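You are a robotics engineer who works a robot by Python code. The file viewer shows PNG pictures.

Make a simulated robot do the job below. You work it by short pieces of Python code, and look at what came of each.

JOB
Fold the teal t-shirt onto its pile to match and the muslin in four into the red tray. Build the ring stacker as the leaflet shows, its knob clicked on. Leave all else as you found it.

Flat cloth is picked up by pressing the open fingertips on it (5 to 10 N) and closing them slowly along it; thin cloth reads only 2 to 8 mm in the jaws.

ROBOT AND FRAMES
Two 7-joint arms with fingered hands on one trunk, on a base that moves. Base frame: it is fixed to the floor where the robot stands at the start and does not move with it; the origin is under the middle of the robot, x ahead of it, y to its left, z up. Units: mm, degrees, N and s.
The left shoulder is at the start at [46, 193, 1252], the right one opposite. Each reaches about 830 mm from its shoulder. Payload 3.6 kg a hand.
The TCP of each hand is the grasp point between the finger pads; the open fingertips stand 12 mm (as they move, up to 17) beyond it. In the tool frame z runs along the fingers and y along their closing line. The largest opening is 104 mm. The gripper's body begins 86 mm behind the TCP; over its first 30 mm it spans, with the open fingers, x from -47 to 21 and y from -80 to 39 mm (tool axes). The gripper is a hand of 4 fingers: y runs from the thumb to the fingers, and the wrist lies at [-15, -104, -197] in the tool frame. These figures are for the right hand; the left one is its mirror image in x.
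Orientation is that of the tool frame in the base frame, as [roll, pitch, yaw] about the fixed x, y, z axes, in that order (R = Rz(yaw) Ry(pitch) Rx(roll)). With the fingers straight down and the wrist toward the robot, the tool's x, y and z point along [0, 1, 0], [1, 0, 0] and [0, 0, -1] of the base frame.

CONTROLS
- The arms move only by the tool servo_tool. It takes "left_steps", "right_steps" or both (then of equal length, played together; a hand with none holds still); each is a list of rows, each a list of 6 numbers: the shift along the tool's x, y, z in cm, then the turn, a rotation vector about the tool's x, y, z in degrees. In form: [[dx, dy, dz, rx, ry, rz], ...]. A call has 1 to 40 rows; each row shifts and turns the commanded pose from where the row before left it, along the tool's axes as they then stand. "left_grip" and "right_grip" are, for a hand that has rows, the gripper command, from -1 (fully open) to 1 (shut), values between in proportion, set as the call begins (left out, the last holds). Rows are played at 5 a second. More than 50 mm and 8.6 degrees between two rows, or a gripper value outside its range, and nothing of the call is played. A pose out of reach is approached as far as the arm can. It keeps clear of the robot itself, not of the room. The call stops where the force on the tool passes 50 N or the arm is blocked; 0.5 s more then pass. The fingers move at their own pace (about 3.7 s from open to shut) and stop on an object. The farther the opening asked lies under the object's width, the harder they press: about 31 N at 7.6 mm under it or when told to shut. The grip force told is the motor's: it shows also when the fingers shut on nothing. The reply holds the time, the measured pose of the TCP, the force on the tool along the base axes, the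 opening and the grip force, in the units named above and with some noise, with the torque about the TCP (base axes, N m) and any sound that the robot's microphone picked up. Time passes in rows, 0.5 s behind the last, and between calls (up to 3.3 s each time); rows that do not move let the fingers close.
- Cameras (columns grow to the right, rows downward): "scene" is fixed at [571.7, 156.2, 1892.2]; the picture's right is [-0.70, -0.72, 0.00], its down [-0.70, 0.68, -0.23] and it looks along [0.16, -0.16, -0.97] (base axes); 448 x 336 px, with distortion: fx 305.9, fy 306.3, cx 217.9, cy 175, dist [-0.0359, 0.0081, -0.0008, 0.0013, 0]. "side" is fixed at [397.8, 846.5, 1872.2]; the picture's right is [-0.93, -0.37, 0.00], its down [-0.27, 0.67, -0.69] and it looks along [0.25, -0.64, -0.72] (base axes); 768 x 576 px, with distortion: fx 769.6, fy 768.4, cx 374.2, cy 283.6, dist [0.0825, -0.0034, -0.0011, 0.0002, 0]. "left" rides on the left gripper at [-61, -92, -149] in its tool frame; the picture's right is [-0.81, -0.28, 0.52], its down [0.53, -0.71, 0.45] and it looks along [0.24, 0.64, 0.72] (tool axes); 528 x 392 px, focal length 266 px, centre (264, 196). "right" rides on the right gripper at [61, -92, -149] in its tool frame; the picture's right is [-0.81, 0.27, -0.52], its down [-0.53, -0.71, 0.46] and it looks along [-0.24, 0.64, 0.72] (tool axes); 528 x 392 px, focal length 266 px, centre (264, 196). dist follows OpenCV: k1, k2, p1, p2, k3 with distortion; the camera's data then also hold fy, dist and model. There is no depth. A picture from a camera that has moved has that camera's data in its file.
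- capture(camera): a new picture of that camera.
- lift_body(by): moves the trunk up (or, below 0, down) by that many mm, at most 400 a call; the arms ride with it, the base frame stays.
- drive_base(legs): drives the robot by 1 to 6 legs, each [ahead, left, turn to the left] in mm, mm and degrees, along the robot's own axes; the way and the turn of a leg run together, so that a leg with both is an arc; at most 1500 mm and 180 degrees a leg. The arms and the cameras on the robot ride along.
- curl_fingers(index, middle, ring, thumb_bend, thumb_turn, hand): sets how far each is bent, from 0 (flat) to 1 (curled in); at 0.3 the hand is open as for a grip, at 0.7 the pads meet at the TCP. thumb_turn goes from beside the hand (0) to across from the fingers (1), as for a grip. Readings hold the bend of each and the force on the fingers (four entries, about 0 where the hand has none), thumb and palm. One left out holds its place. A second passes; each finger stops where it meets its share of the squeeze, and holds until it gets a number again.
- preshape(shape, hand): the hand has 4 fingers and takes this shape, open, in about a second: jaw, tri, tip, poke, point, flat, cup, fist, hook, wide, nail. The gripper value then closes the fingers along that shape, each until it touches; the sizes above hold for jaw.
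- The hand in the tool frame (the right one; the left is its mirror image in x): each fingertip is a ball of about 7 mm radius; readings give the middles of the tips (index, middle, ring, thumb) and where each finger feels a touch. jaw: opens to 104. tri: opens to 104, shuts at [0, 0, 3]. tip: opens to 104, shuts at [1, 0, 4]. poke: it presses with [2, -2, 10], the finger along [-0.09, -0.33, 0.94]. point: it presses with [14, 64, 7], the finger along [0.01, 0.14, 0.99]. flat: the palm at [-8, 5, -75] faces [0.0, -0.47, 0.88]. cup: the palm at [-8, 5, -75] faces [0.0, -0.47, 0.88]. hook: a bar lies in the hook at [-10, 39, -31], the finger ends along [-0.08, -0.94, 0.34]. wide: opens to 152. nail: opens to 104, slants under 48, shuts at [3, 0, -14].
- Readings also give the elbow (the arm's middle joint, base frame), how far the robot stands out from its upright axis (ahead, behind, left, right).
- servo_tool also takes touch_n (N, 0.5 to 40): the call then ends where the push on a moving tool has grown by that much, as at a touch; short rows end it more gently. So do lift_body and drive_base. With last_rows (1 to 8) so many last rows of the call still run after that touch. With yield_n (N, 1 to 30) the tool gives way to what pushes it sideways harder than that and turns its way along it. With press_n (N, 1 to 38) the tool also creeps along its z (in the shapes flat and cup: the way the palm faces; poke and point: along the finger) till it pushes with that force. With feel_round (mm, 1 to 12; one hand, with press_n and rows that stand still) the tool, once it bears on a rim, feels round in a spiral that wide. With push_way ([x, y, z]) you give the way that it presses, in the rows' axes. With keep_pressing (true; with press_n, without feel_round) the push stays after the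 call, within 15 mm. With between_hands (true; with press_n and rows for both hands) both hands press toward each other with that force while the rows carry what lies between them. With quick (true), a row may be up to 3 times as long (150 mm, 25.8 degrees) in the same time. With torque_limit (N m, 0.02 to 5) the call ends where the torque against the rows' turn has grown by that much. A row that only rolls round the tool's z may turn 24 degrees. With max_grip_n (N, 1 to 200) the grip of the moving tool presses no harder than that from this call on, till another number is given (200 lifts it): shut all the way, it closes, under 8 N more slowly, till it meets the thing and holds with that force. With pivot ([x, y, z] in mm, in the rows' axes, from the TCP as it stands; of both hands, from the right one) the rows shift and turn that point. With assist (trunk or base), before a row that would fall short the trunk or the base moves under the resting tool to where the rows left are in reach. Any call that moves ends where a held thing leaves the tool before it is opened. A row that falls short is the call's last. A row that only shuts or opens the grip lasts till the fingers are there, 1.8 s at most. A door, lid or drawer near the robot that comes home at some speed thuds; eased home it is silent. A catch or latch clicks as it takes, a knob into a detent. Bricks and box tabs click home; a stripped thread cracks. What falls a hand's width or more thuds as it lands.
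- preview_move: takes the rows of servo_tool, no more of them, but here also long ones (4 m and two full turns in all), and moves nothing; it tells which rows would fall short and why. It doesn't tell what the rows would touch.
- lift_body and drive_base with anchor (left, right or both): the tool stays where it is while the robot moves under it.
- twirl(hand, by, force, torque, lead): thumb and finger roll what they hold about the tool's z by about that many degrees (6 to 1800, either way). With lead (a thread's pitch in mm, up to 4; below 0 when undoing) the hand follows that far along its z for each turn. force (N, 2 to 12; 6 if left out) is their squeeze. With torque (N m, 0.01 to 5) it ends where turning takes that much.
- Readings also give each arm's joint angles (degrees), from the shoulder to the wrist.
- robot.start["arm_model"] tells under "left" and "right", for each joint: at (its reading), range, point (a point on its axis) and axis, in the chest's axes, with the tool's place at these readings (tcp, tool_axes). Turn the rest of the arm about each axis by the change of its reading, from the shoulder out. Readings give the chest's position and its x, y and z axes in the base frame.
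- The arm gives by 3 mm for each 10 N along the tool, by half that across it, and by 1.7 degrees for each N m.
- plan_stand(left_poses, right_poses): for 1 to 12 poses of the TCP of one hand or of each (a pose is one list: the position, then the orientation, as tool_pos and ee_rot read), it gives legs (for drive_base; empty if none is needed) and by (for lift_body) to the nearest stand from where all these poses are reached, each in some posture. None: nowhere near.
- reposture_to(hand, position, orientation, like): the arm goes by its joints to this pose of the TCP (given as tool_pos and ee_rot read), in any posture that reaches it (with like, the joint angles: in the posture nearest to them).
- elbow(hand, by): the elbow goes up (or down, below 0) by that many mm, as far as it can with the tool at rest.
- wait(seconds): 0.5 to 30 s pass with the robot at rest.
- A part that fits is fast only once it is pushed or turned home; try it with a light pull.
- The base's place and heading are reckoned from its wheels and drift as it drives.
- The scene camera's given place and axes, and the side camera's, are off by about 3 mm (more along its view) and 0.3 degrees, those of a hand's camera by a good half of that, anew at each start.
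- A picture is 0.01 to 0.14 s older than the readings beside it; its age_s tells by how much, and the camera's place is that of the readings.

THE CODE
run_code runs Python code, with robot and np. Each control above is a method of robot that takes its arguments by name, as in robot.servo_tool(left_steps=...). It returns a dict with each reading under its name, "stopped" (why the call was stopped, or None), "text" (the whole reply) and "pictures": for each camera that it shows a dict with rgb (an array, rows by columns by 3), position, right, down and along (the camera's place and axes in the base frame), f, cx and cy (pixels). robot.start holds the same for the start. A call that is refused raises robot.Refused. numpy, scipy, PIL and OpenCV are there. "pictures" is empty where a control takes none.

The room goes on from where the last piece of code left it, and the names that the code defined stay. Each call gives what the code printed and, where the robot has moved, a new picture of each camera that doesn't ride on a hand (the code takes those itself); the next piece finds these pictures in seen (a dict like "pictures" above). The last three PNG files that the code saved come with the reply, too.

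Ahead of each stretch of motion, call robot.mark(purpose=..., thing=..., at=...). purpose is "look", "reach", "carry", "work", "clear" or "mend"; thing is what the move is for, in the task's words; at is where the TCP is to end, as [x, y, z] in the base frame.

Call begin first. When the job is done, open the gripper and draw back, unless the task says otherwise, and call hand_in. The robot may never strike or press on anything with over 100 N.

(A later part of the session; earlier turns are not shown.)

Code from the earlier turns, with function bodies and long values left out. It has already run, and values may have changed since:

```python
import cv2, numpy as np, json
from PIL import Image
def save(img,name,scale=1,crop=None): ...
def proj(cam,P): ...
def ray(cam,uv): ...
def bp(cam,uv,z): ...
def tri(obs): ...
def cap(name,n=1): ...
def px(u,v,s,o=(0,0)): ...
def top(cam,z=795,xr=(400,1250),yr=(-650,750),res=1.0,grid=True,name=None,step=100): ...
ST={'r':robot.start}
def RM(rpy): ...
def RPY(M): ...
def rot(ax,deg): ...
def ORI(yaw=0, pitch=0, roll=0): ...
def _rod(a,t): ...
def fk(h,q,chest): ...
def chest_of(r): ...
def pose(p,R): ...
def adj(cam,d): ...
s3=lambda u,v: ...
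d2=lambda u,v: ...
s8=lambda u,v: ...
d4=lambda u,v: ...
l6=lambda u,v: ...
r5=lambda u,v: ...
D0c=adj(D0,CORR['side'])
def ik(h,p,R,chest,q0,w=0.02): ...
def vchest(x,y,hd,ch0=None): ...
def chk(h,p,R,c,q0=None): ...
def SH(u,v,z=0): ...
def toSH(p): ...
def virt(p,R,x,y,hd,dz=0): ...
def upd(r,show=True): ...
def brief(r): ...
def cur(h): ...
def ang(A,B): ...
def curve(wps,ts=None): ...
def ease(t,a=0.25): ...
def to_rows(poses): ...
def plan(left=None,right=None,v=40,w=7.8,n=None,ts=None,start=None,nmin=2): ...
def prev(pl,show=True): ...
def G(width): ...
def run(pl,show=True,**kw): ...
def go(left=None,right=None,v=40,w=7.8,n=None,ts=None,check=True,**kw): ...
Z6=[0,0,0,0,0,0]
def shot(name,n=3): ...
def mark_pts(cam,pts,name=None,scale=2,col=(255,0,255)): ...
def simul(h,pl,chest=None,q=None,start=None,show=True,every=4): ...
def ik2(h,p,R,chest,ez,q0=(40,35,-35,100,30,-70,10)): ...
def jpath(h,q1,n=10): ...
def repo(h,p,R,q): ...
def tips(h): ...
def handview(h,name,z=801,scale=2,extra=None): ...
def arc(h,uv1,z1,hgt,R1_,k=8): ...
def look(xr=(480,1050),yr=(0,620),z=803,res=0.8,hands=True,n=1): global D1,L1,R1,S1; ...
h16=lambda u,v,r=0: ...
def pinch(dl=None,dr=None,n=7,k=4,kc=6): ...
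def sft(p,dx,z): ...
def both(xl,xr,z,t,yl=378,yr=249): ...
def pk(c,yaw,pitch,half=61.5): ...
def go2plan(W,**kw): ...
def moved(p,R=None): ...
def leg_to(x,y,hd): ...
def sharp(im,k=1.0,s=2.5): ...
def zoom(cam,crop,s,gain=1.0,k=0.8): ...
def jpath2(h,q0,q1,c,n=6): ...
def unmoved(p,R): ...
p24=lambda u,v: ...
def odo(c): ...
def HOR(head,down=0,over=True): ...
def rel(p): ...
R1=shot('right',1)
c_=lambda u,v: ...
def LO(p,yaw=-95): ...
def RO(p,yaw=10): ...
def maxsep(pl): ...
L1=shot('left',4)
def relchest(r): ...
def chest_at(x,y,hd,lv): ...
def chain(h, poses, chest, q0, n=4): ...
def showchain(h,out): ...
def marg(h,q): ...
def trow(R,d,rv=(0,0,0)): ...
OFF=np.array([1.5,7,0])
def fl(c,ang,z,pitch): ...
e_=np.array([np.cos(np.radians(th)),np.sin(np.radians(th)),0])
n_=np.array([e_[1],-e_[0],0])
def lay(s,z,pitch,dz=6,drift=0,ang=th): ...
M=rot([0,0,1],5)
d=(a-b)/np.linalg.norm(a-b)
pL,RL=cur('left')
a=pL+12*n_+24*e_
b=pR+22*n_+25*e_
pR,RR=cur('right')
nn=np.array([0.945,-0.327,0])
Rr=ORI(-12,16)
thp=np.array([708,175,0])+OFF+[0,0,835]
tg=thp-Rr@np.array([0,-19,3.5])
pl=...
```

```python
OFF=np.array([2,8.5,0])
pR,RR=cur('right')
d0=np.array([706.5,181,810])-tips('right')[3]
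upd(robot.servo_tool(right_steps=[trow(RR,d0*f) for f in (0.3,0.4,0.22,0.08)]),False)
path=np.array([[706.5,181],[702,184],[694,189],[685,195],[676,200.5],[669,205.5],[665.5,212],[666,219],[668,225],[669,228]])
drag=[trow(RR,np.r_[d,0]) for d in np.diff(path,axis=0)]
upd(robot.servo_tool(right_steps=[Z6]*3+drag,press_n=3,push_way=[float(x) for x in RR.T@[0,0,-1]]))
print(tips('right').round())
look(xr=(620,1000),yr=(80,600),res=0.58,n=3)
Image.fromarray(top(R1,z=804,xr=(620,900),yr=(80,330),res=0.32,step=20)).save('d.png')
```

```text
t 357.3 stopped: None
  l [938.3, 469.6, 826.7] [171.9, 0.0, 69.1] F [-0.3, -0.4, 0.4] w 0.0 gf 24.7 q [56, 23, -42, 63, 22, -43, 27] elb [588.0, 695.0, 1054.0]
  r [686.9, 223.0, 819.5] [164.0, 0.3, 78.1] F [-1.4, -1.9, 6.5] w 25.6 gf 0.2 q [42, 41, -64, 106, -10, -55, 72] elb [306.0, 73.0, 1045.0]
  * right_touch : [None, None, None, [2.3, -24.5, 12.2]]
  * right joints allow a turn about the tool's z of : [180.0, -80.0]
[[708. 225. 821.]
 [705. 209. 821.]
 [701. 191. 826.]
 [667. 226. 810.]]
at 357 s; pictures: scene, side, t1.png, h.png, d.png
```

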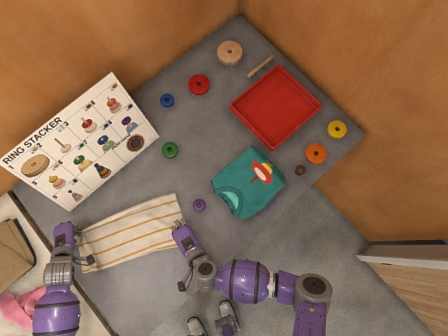

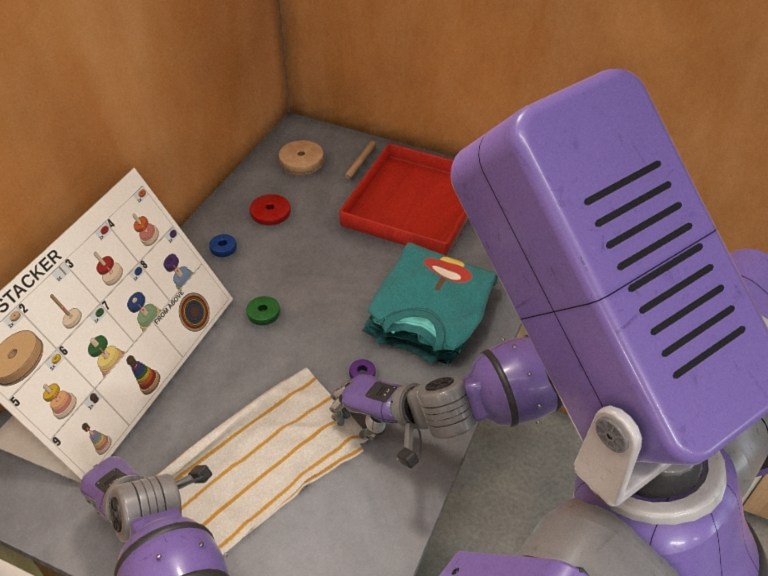

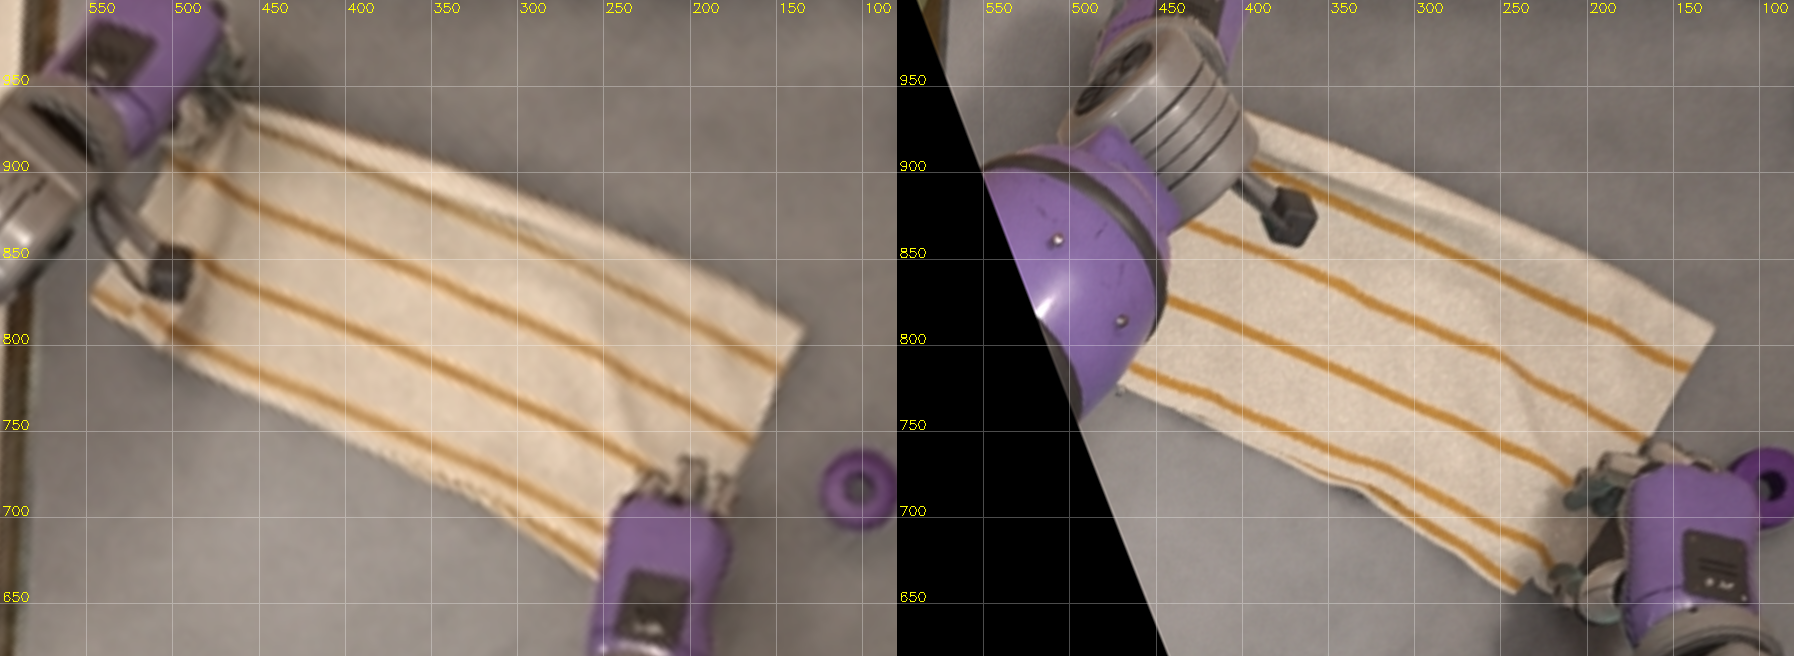

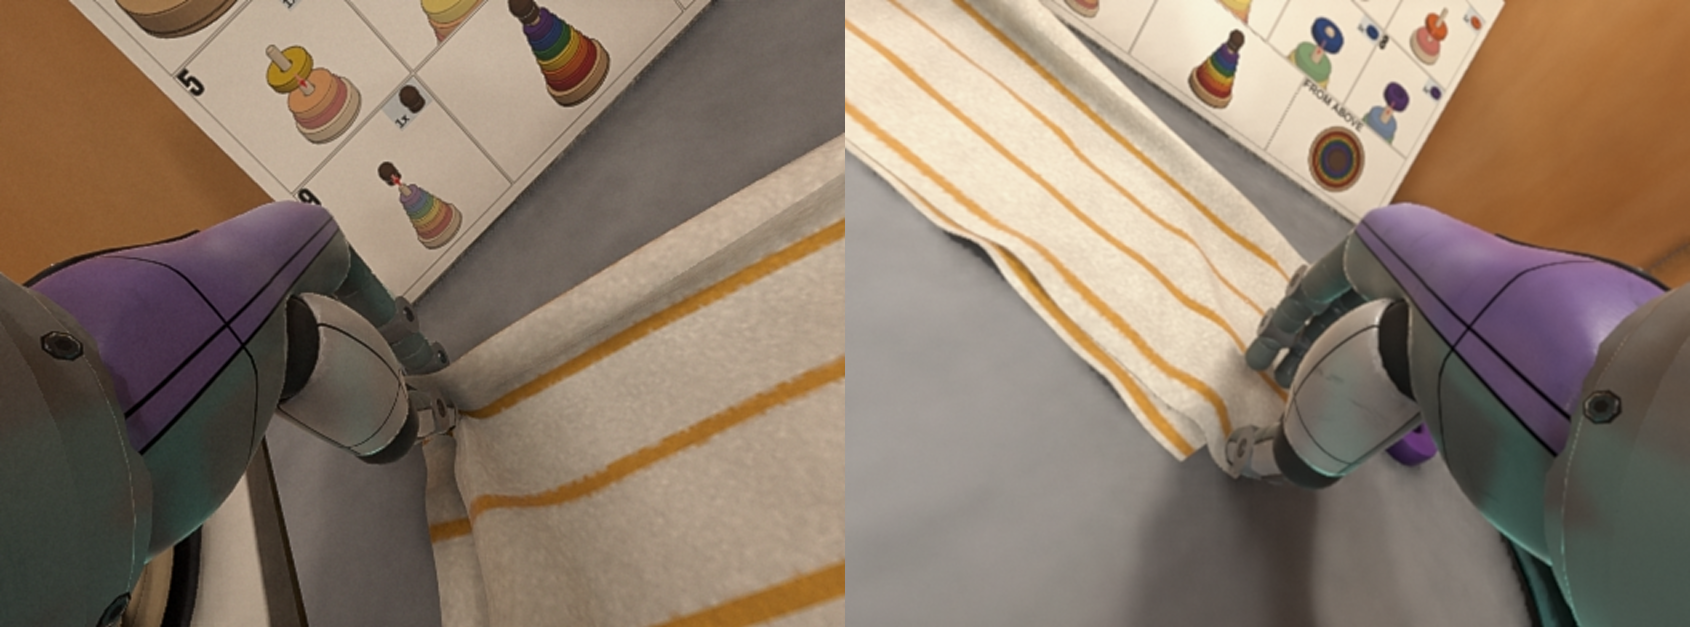

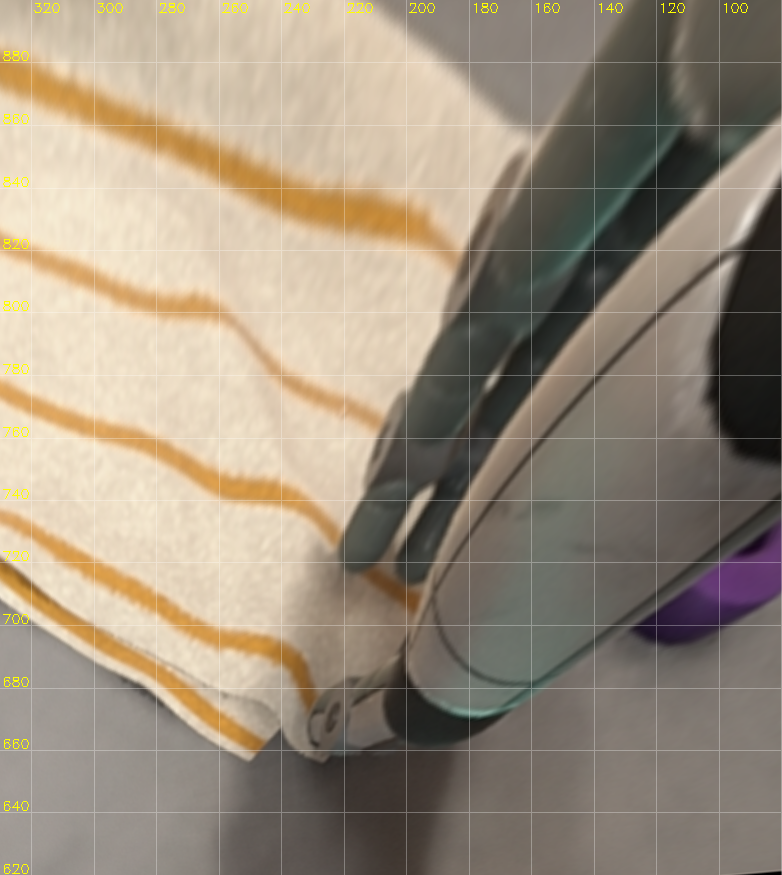

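```python
S1=shot('scene',6);D1=shot('side',6)
a=top(S1,z=840,xr=(630,950),yr=(-560,-180),res=0.42,step=20);b=top(D0c,z=840,xr=(630,950),yr=(-560,-180),res=0.42,step=20)
Image.fromarray(np.hstack([a,b])).save('t1.png')
qL=ST['r']['left_joint angles'];qR=ST['r']['right_joint angles']
for st in [(295,0,22,(18,1273,17)),(310,10,20,(18,1273,17)),(300,20,15,(18,1273,17))]:
    c=chest_at(*st);print(st)
    showchain('left',chain('left',[([690,249,860],ORI(36)),([690,249,813],ORI(36)),([735,330,1000],ORI(36,30))],c,qL))
    showchain('right',chain('right',[([807,173,860],ORI(68)),([807,173,813],ORI(68)),([850,254,1000],ORI(68,30))],c,qR))
```

```text
(295, 0, 22, (18, 1273, 17))
    l [ 37  19 -43 108  -4 -90  58] err 0.0 elbow [340. 316. 991.]
    l [ 35  19 -45 101  -6 -81  60] err 0.0 elbow [330. 309. 986.]
    l [ 41  28 -42 120 -19 -82  59] err 0.0 elbow [ 337.  363. 1016.]
    r [ 75  29 -79  81  58 -43   8] err 0.0 elbow [ 676. -192. 1119.]
    r [ 71  26 -80  74  59 -38   4] err 0.0 elbow [ 666. -179. 1100.]
    r [ 75  29 -68  85  54 -25   9] err 0.0 elbow [ 679. -193. 1124.]
(310, 10, 20, (18, 1273, 17))
    l [ 34  21 -43 113  -5 -92  60] err 0.0 elbow [346. 327. 987.]
    l [ 31  21 -44 106  -8 -83  62] err 0.0 elbow [336. 321. 982.]
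    l [ 38  30 -41 125 -21 -85  60] err 0.0 elbow [ 345.  376. 1014.]
    r [ 74  29 -80  84  56 -44  10] err 0.0 elbow [ 683. -195. 1117.]
    r [ 71  26 -82  77  56 -38   6] err 0.0 elbow [ 674. -183. 1098.]
    r [ 74  29 -69  88  51 -26  12] err 0.0 elbow [ 685. -196. 1121.]
(300, 20, 15, (18, 1273, 17))
    l [ 32  23 -40 114  -6 -93  62] err 0.0 elbow [353. 340. 987.]
    l [ 29  22 -42 107  -8 -85  65] err 0.0 elbow [342. 335. 983.]
    l [ 36  32 -39 126 -22 -88  62] err 0.0 elbow [ 354.  390. 1016.]
    r [ 76  24 -80  78  61 -44   2] err 0.0 elbow [ 659. -185. 1116.]
    r [ 72  21 -82  70  62 -38  -2] err 0.0 elbow [ 649. -171. 1097.]
    r [ 76  24 -70  82  61 -25   1] err 0.0 elbow [ 662. -185. 1123.]
at 357 s; pictures: t1.png
```

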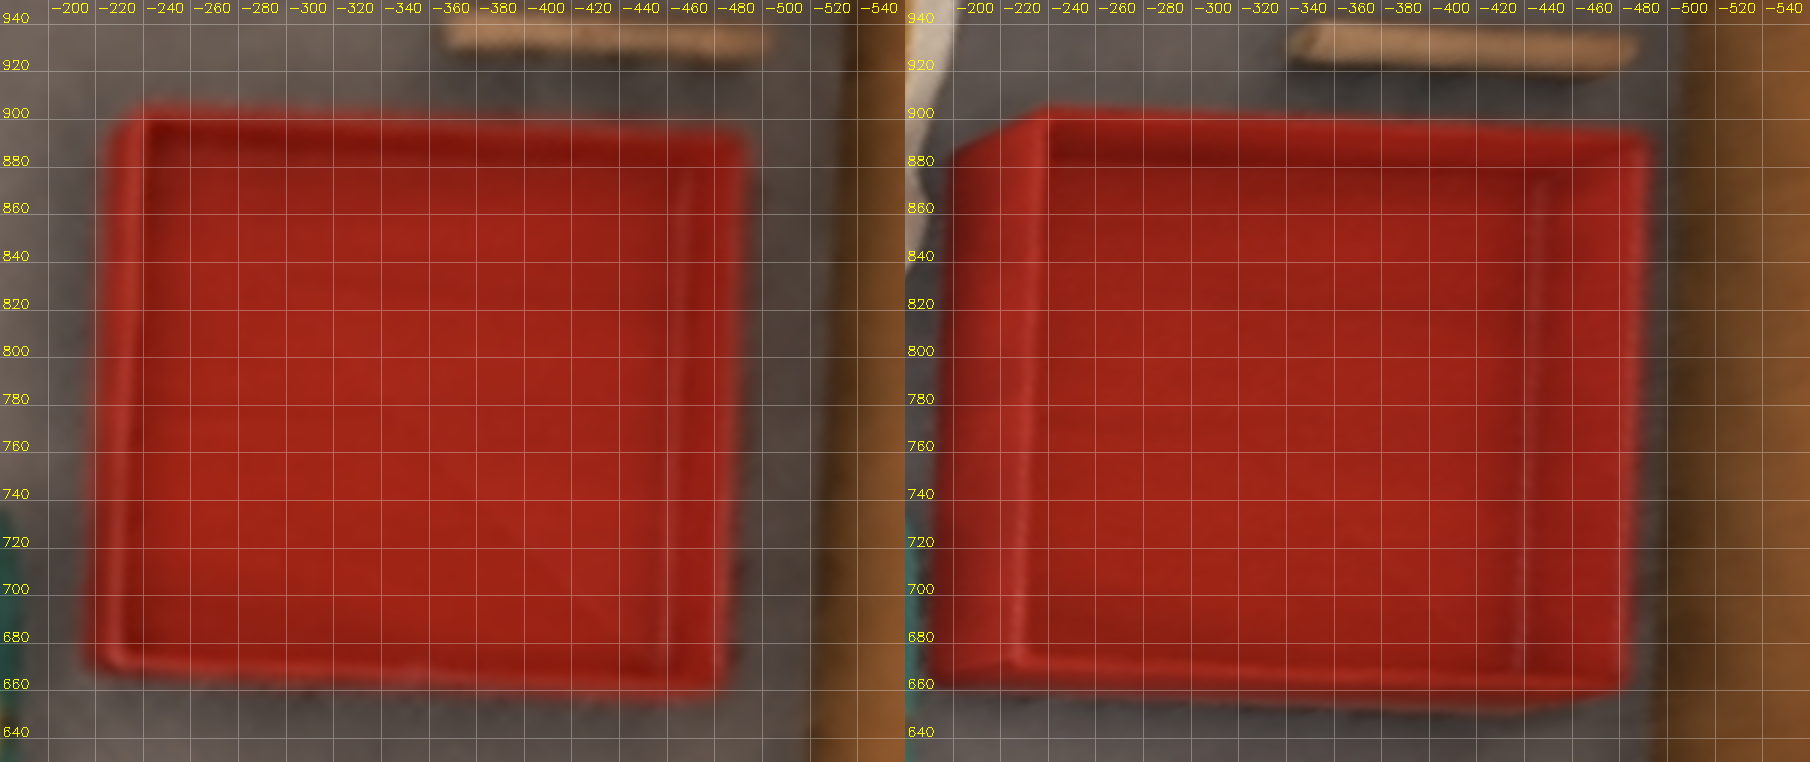

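```python
nb=(295,0,22);bx,by,bh=ST['r']['robot x, y, heading']
pL,RL=cur('left');pR,RR=cur('right')
aL=unmoved([683,238,885],ORI(36,4));aR=unmoved([800,162,885],ORI(68,4))
print(aL[0].round(),aR[0].round())
robot.mark(purpose='clear',thing='muslin',at=[float(x) for x in aL[0]])
pl=plan(left=[(pL+8*nn+[0,0,-3],RL),(pL+12*nn+[0,0,14],RL),(pL+[-5,-5,50],ORI(-18,8)),aL],
        right=[(pR+[0,0,14],RR),(pR+[5,2,35],ORI(-10,14)),(pR+[25,15,58],ORI(0,10)),aR],v=40,ts=[0,1.4,2.3,3.4,7.5])
assert prev(pl);simul('left',pl,every=6);simul('right',pl,every=6)
run(pl,left_grip=G(30),right_grip=G(30))
robot.mark(purpose='reach',thing='muslin (right end, for the second fold)',at=[690,250,830])
upd(robot.drive_base(legs=[leg_to(*nb)]));print(ST['r']['robot x, y, heading'])
look(xr=(620,1000),yr=(80,600),res=0.58,n=3)
```

```text
[719. 416. 885.] [761. 283. 885.]
rows 16 every row is in reach
l 0 [939. 469. 826.] [ 57.  23. -42.  63.  22. -43.  27.] 0.0 [ 588.  694. 1054.]
l 6 [939. 465. 872.] [ 58.  25. -41.  71.  21. -52.  31.] 0.0 [ 593.  701. 1062.]
l 12 [773. 429. 885.] [ 42.  23. -44. 107.  -1. -85.  57.] 0.0 [ 527.  708. 1007.]
l 15 [719. 416. 885.] [ 38.  20. -47. 114.  -8. -94.  61.] 0.0 [506. 698. 992.]
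r 0 [687. 223. 820.] [ 42.  41. -64. 106. -10. -55.  72.] 0.0 [ 306.   73. 1045.]
r 6 [707. 234. 874.] [ 54.  44. -66. 110.  12. -56.  57.] 0.0 [ 337.   52. 1080.]
r 12 [756. 276. 885.] [ 72.  37. -76.  94.  49. -43.  20.] 0.0 [ 408.   62. 1119.]
r 15 [761. 283. 885.] [ 74.  35. -78.  90.  56. -42.  11.] 0.0 [ 420.   67. 1125.]
t 361.9 stopped: None
  l [718.5, 415.9, 884.6] [175.5, -0.2, 86.8] F [-0.3, -0.4, -0.1] w 30.8 gf 0.0 q [37, 19, -47, 114, -8, -94, 61] elb [504.0, 697.0, 990.0]
  r [761.6, 284.1, 883.6] [175.7, -0.2, 118.7] F [-0.6, -0.2, -0.2] w 28.4 gf 0.1 q [75, 36, -79, 90, 56, -41, 12] elb [422.0, 66.0, 1126.0]
  * left joints allow a turn about the tool's z of : [250.0, -70.0]
  * right joints allow a turn about the tool's z of : [80.0, -90.0]
t 366.6 stopped: None
  l [686.1, 231.6, 884.6] [176.0, 0.0, 126.0] F [-0.2, -0.2, -0.4] w 30.8 gf 0.1 q [37, 19, -47, 114, -8, -94, 60] elb [342.0, 314.0, 991.0]
  r [803.5, 157.2, 883.7] [175.7, -0.2, 157.9] F [-0.2, -0.6, -0.2] w 28.4 gf 0.0 q [75, 36, -79, 90, 56, -41, 12] elb [678.0, -226.0, 1126.0]
[295.3, -4.8, 21.8]
at 367 s; pictures: scene, side, t1.png, h.png
```

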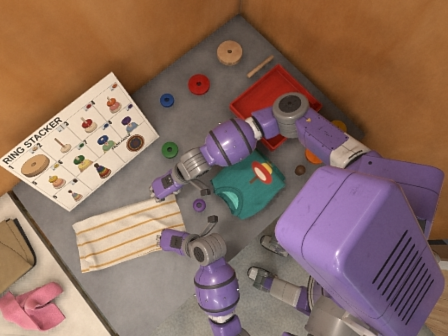

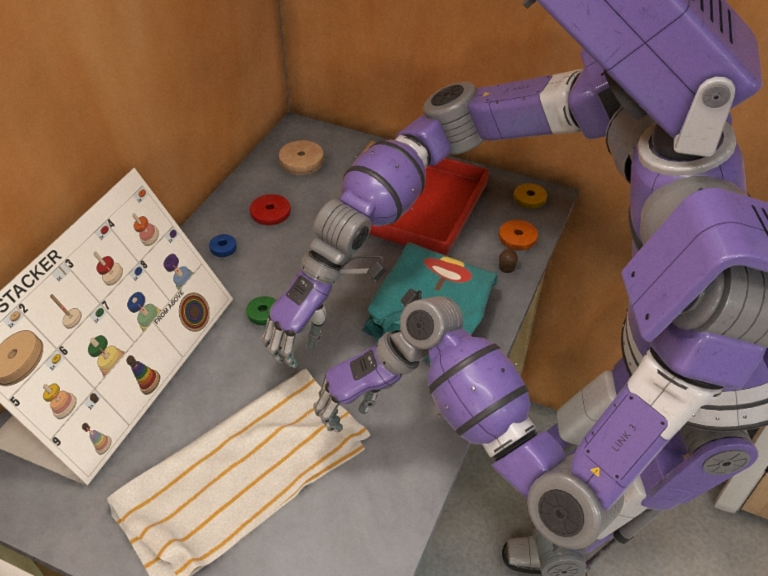

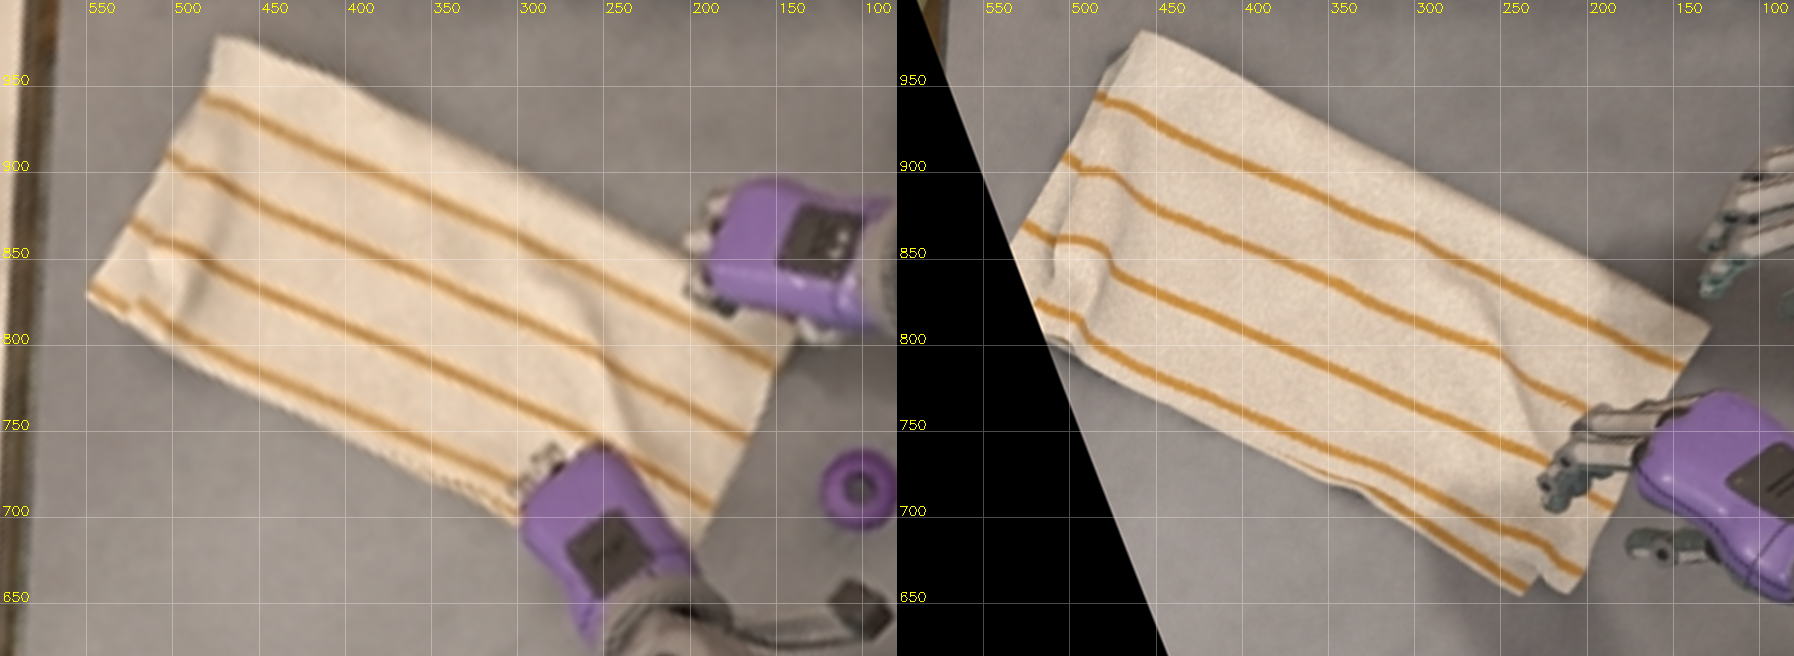

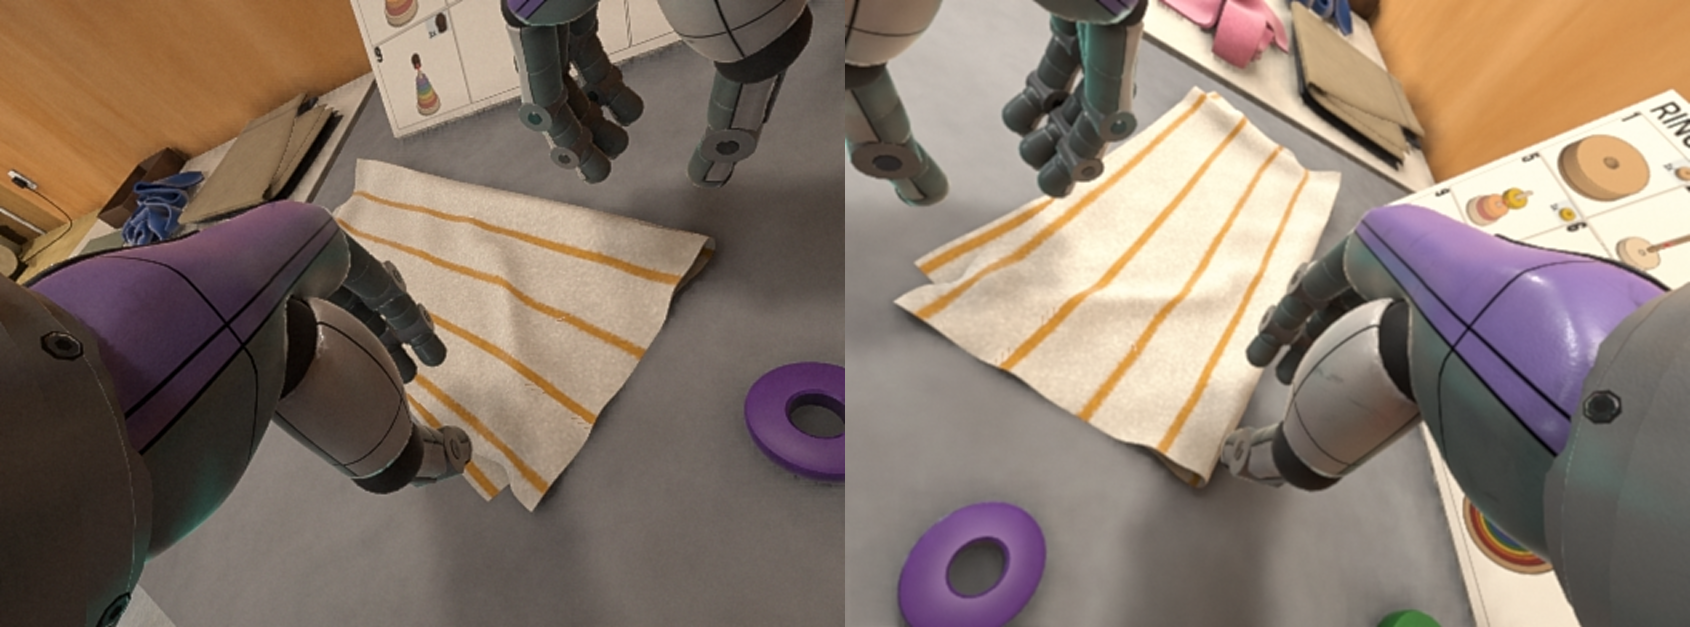

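```python
print('T',tri([(L1,h16(532,511,0)),(R1,h16(893,301,1))]),'B',tri([(L1,h16(489,501,0)),(R1,h16(914,264,1))]))
print('fold',tri([(L1,h16(714,238,0)),(R1,h16(1207,486,1))]),'purple',tri([(L1,h16(815,415,0)),(R1,h16(975,566,1))]))
a=top(L1,z=805,xr=(620,900),yr=(90,340),res=0.32,step=20);b=top(R1,z=805,xr=(620,900),yr=(90,340),res=0.32,step=20)
Image.fromarray(np.hstack([a,b])).save('d.png')
```

```text
T (array([658.4, 209.2, 810. ]), array([1.3, 1.3])) B (array([658.2, 235.3, 804.5]), array([1.1, 1.1]))
fold (array([809.1, 134.7, 816.7]), array([1.3, 1.3])) purple (array([715.8, 103.1, 819.8]), array([1.1, 1.1]))
at 367 s; pictures: d.png
```

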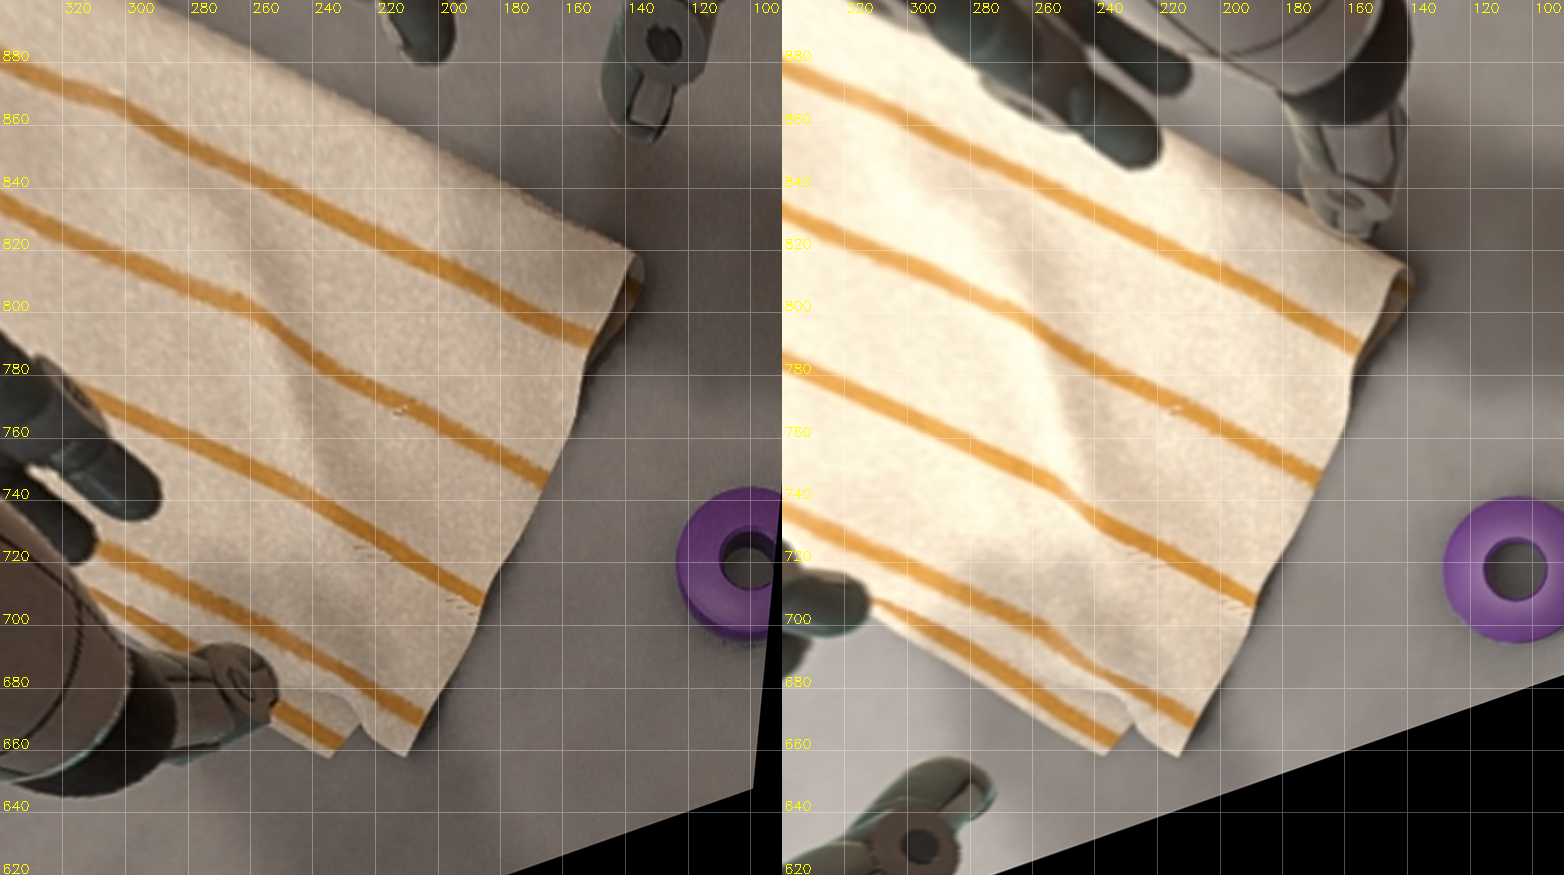

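```python
OFF=np.array([1,0,0])
robot.mark(purpose='reach',thing='muslin (right end, for the second fold)',at=[696,238,813])
tl=np.array([696,238.5,0]);tr=np.array([805,177,0])
pl=plan(left=[(tl+[0,0,824],ORI(35))],right=[(tr+[0,0,824],ORI(70))],v=22)
assert prev(pl)
run(pl,left_grip=G(34),right_grip=G(34))
print(tips('left').round(),tips('right').round())
pinch(dl=[0,0,8],dr=[0,0,8],n=8,k=3,kc=7)
look(xr=(620,1000),yr=(80,600),res=0.58,n=2)
```

```text
rows 4 every row is in reach
t 367.9 stopped: None
  l [695.3, 238.8, 823.7] [-179.8, 0.1, 125.0] F [-0.2, -0.1, 0.2] w 34.0 gf 0.1 q [36, 18, -46, 103, -5, -83, 60] elb [339.0, 308.0, 987.0]
  r [805.0, 177.7, 824.0] [179.8, 0.1, 160.1] F [-0.3, -0.6, 0.1] w 34.9 gf 0.0 q [73, 26, -81, 75, 60, -38, 3] elb [672.0, -180.0, 1106.0]
  * left joints allow a turn about the tool's z of : [220.0, -50.0]
  * right joints allow a turn about the tool's z of : [70.0, -50.0]
[[718. 247. 820.]
 [710. 262. 820.]
 [699. 275. 824.]
 [675. 224. 820.]] [[807. 202. 820.]
 [824. 196. 821.]
 [840. 192. 825.]
 [798. 154. 822.]]
t 368.9 stopped: None
  l [695.9, 238.9, 812.2] [179.9, 0.3, 125.0] F [-1.0, 0.1, 9.8] w 34.7 gf 0.1 q [35, 18, -46, 100, -6, -81, 61] elb [336.0, 306.0, 986.0]
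  r [805.1, 178.4, 813.0] [179.9, 0.1, 160.1] F [-0.8, -0.9, 10.9] w 34.0 gf 0.1 q [72, 25, -81, 72, 61, -37, 1] elb [669.0, -174.0, 1101.0]
  * left_mean force : [-0.49, -0.2, 6.59]
  * right_mean force : [-0.32, -0.83, 6.61]
  * left joints allow a turn about the tool's z of : [210.0, -50.0]
  * right joints allow a turn about the tool's z of : [70.0, -50.0]
t 372.4 stopped: None
  l [696.5, 238.5, 812.5] [179.9, 0.3, 124.9] F [0.7, -1.2, 7.9] w 0.0 gf 24.7 q [36, 18, -46, 100, -6, -81, 60] elb [337.0, 305.0, 986.0]
  r [804.7, 178.4, 812.7] [179.8, 0.1, 160.2] F [-1.8, -0.2, 8.7] w 0.0 gf 24.7 q [72, 25, -81, 72, 61, -37, 1] elb [669.0, -175.0, 1101.0]
  * left_mean force : [0.66, -0.78, 7.41]
  * right_mean force : [-1.81, -0.19, 7.88]
  * left joints allow a turn about the tool's z of : [210.0, -50.0]
  * right joints allow a turn about the tool's z of : [70.0, -50.0]
at 374 s; pictures: scene, side, t1.png, h.png
```

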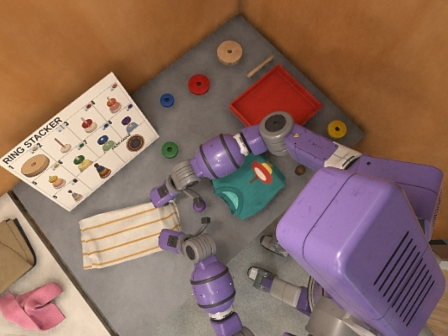

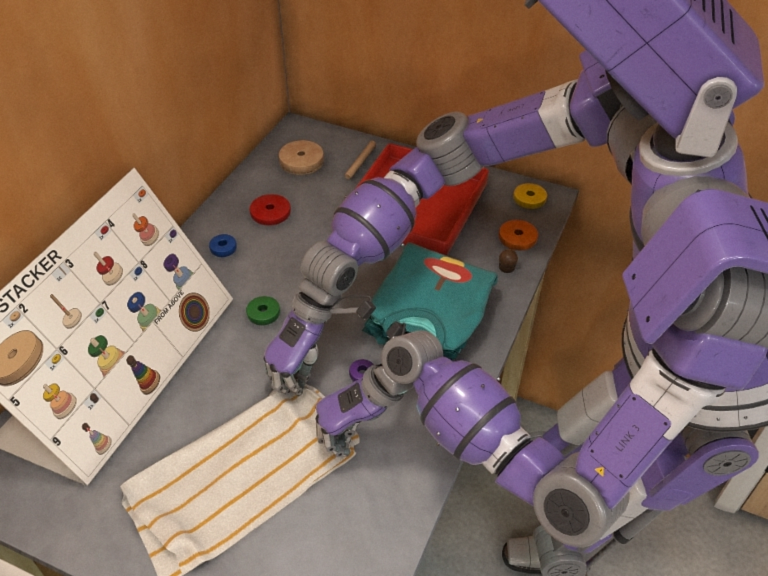

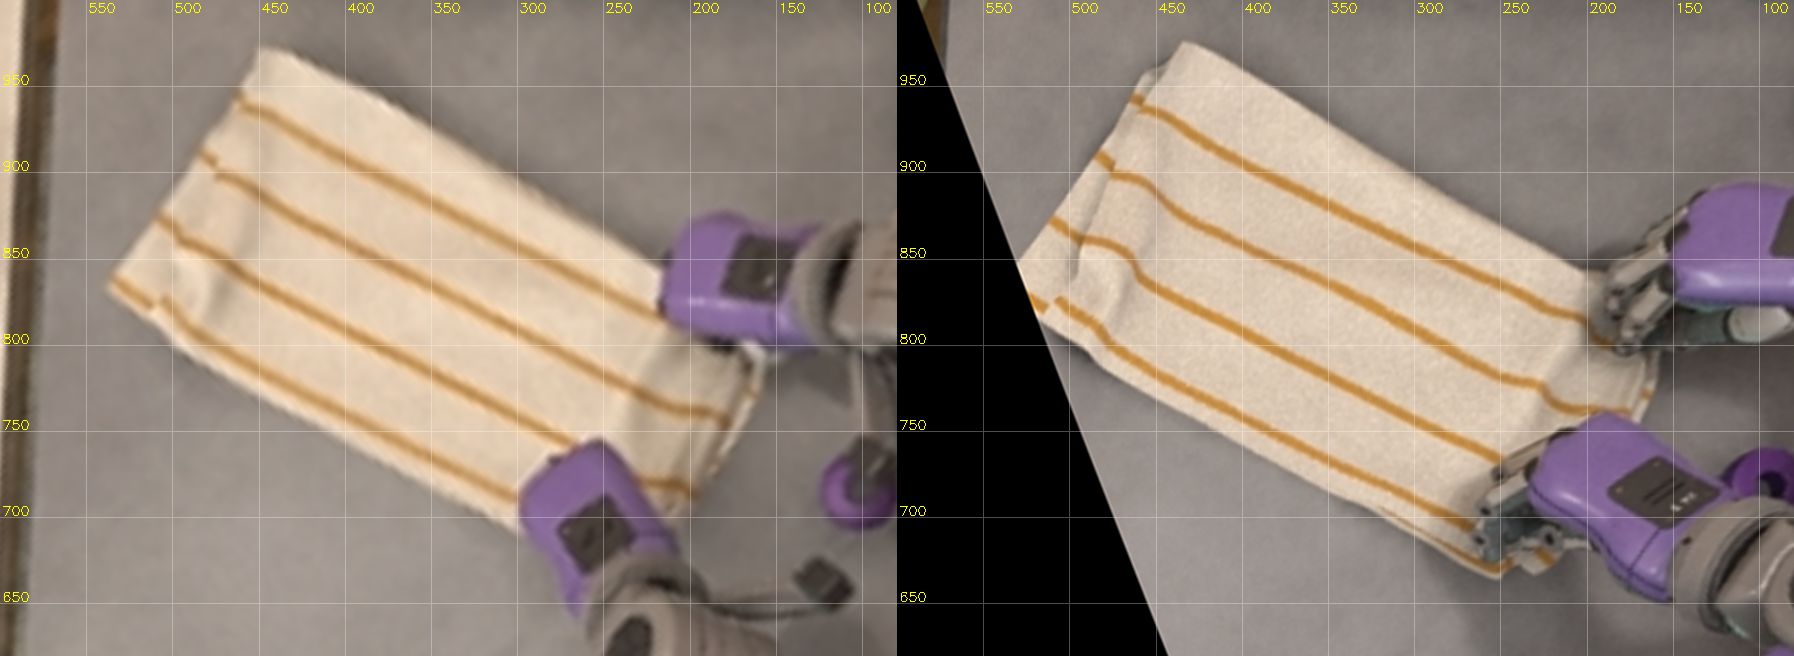

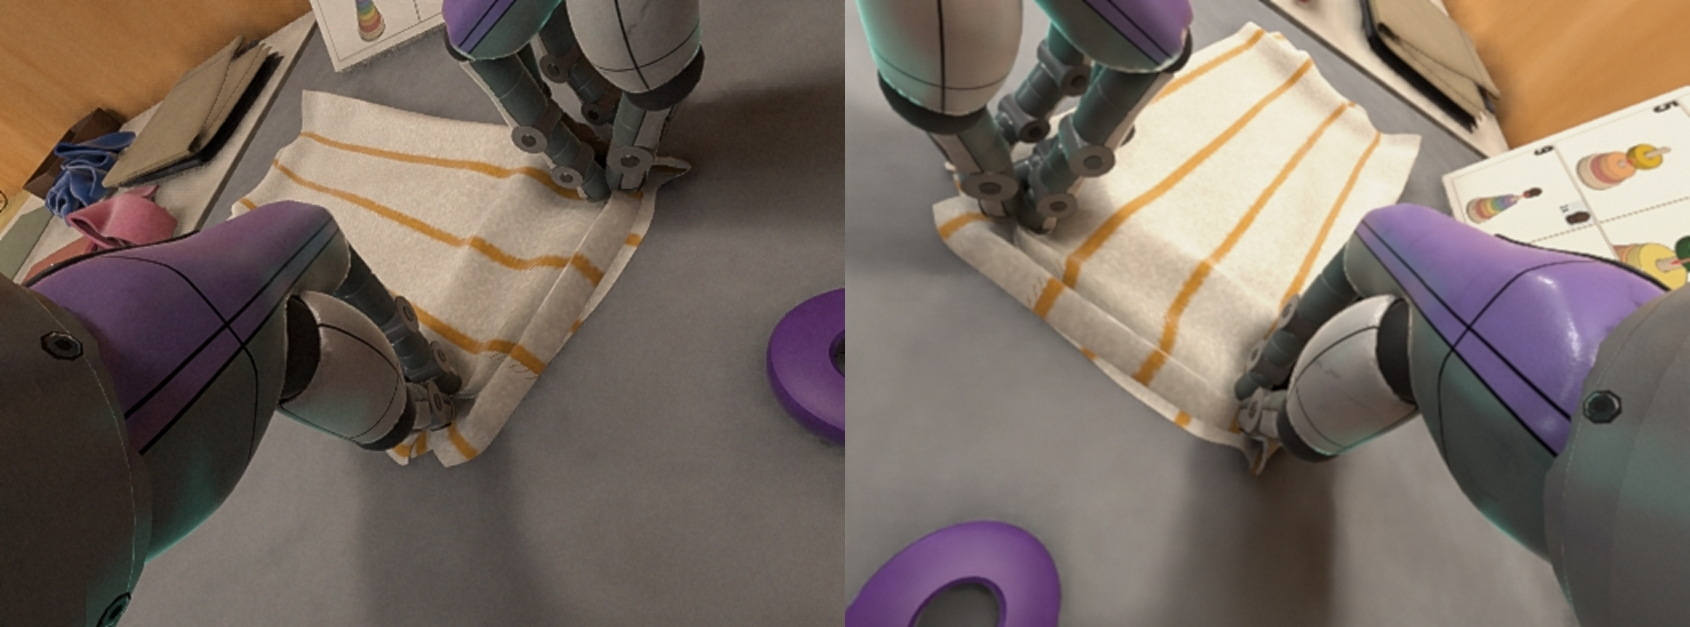

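```python
pL0,RL0=cur('left');pR0,RR0=cur('right')
d=pL0-pR0;SEP=np.linalg.norm(d[:2]);PH0=np.degrees(np.arctan2(d[1],d[0]))-90;print(SEP,PH0)
def pair(c,ph,p,sep=None,dz=0):
    s=(sep or SEP)/2;Z=rot([0,0,1],ph);M=Z@rot([0,1,0],-p)@rot([0,0,1],-PH0);c=np.array(c,float)
    return (c+Z@[0,s,dz],M@RL0),(c-Z@[0,s,dz],M@RR0)
wall=lambda x:-525-0.043*(x-150)
TW=[pair([715,-350,1190],-2.5,52),pair([705,-350,1110],-2.5,42),pair([860,-357,965],-2.5,30),pair([735,-352,825],-2.5,8)]
for st in [(280,-170,-20),(290,-110,-28),(250,-150,-22),(260,-110,-30)]:
    c=chest_at(*st,(-7,1308,9.4));print(st)
    q0,e=ik2('left',*TW[0][0],c,1050,q0=(40,30,-40,120,0,-80,50));showchain('left',chain('left',[w[0] for w in TW],c,q0))
    q0,e=ik2('right',*TW[0][1],c,1030,q0=(40,20,-30,120,0,-60,20));o=chain('right',[w[1] for w in TW],c,q0);showchain('right',o)
    print('    elbow gap',[round(x[2][1]-wall(x[2][0])) for x in o])
```

```text
123.77095782129187 60.949892156074355
(280, -170, -20)
    l [ 40  14 -51 136 -35 -89  24] err 0.0 elbow [ 540.   -4. 1050.]
    l [ 33  15 -51 133 -33 -87  30] err 0.0 elbow [ 509.   17. 1030.]
    l [ 39  17 -43  92 -15 -56  39] err 0.0 elbow [ 544.   18. 1053.]
    l [ 27  16 -45  91  -7 -59  42] err 0.0 elbow [ 487.   28. 1020.]
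    r [ 26  21 -16 134  15 -52   7] err 0.0 elbow [ 293. -490. 1030.]
    r [ 20  23 -17 131  16 -52   7] err 0.0 elbow [ 263. -488. 1023.]
    r [ 41  10 -28  78  20 -35  -2] err 0.0 elbow [ 383. -457. 1053.]
    r [ 28  16 -30  83  21 -47   0] err 0.0 elbow [ 315. -462. 1024.]
    elbow gap [41, 42, 78, 70]
(290, -110, -28)
    l [ 41   9 -52 131 -43 -93  24] err 0.0 elbow [ 563.   -9. 1050.]
    l [ 34  10 -51 128 -40 -92  31] err 0.0 elbow [ 534.   15. 1029.]
    l [ 38  15 -40  91 -21 -61  42] err 0.0 elbow [ 570.   32. 1048.]
    l [ 27  12 -42  89 -13 -63  46] err 0.0 elbow [ 511.   40. 1015.]
    r [ 29  16 -10 125  34 -50 -11] err 0.0 elbow [ 286. -417. 1030.]
    r [ 24  18 -12 123  33 -52 -12] err 0.0 elbow [ 259. -412. 1022.]
    r [ 45   4 -23  67  36 -34 -26] err 0.0 elbow [ 385. -393. 1067.]
    r [ 32  10 -25  73  31 -47 -20] err 0.0 elbow [ 319. -391. 1030.]
    elbow gap [114, 118, 142, 141]
(250, -150, -22)
    l [ 40  12 -46 130 -34 -84  23] err 0.0 elbow [ 515.   -3. 1050.]
    l [ 33  13 -46 127 -31 -83  28] err 0.0 elbow [ 485.   15. 1030.]
    l [ 42  14 -38  84 -15 -52  36] err 0.0 elbow [ 525.    7. 1057.]
    l [ 30  12 -40  84  -6 -57  38] err 0.0 elbow [ 470.   18. 1022.]
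    r [ 30  14 -13 125  22 -51  -3] err 0.0 elbow [ 286. -449. 1030.]
    r [ 25  16 -15 122  22 -52  -4] err 0.0 elbow [ 258. -446. 1021.]
    r [ 47   4 -25  64  28 -31 -15] err 0.0 elbow [ 381. -424. 1074.]
    r [ 34   9 -26  71  25 -45 -11] err 0.0 elbow [ 315. -425. 1033.]
    elbow gap [82, 83, 111, 107]
(260, -110, -30)
    l [ 41  11 -46 129 -40 -89  24] err 0.0 elbow [ 541.   -5. 1050.]
    l [ 33  12 -45 126 -37 -88  30] err 0.0 elbow [ 513.   16. 1029.]
    l [ 39  16 -35  87 -19 -57  40] err 0.0 elbow [ 551.   23. 1052.]
    l [ 28  12 -37  85 -11 -60  42] err 0.0 elbow [ 494.   32. 1019.]
    r [ 33   5  -9 118  34 -53 -21] err 0.0 elbow [ 294. -376. 1030.]
    r [ 28   6 -10 115  33 -55 -22] err 0.0 elbow [ 268. -371. 1019.]
    r [ 52  -4 -17  52  39 -32 -39] err 0.0 elbow [ 390. -370. 1094.]
    r [ 38   1 -18  62  28 -47 -29] err 0.0 elbow [ 326. -364. 1043.]
    elbow gap [156, 159, 166, 168]
at 374 s; pictures: none, as the robot has not moved
```

```python
c0=(pL0+pR0)/2
robot.mark(purpose='carry',thing='muslin (to the red tray)',at=[710,215,1205])
W=[pair(c0+[3,6,30],PH0,3,SEP-1),pair(c0+[14,26,150],PH0-2,20,SEP-1)]
pl=plan(left=[w[0] for w in W],right=[w[1] for w in W],v=22)
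assert prev(pl)
run(pl)
look(xr=(620,1000),yr=(80,600),res=0.58,n=2)
```

```text
rows 10 every row is in reach
t 376.6 stopped: None
  l [711.9, 265.8, 958.5] [161.9, -8.8, 124.1] F [0.5, -1.5, -0.4] w 0.0 gf 24.6 q [44, 20, -50, 118, -18, -97, 53] elb [368.0, 329.0, 1008.0]
  r [818.3, 202.2, 957.9] [160.3, 3.3, 157.5] F [-0.9, -0.5, -0.5] w 0.0 gf 24.9 q [72, 35, -70, 96, 44, -36, 17] elb [673.0, -228.0, 1119.0]
  * left joints allow a turn about the tool's z of : [250.0, -50.0]
  * right joints allow a turn about the tool's z of : [60.0, -10.0]
at 379 s; pictures: scene, side, t1.png, h.png
```

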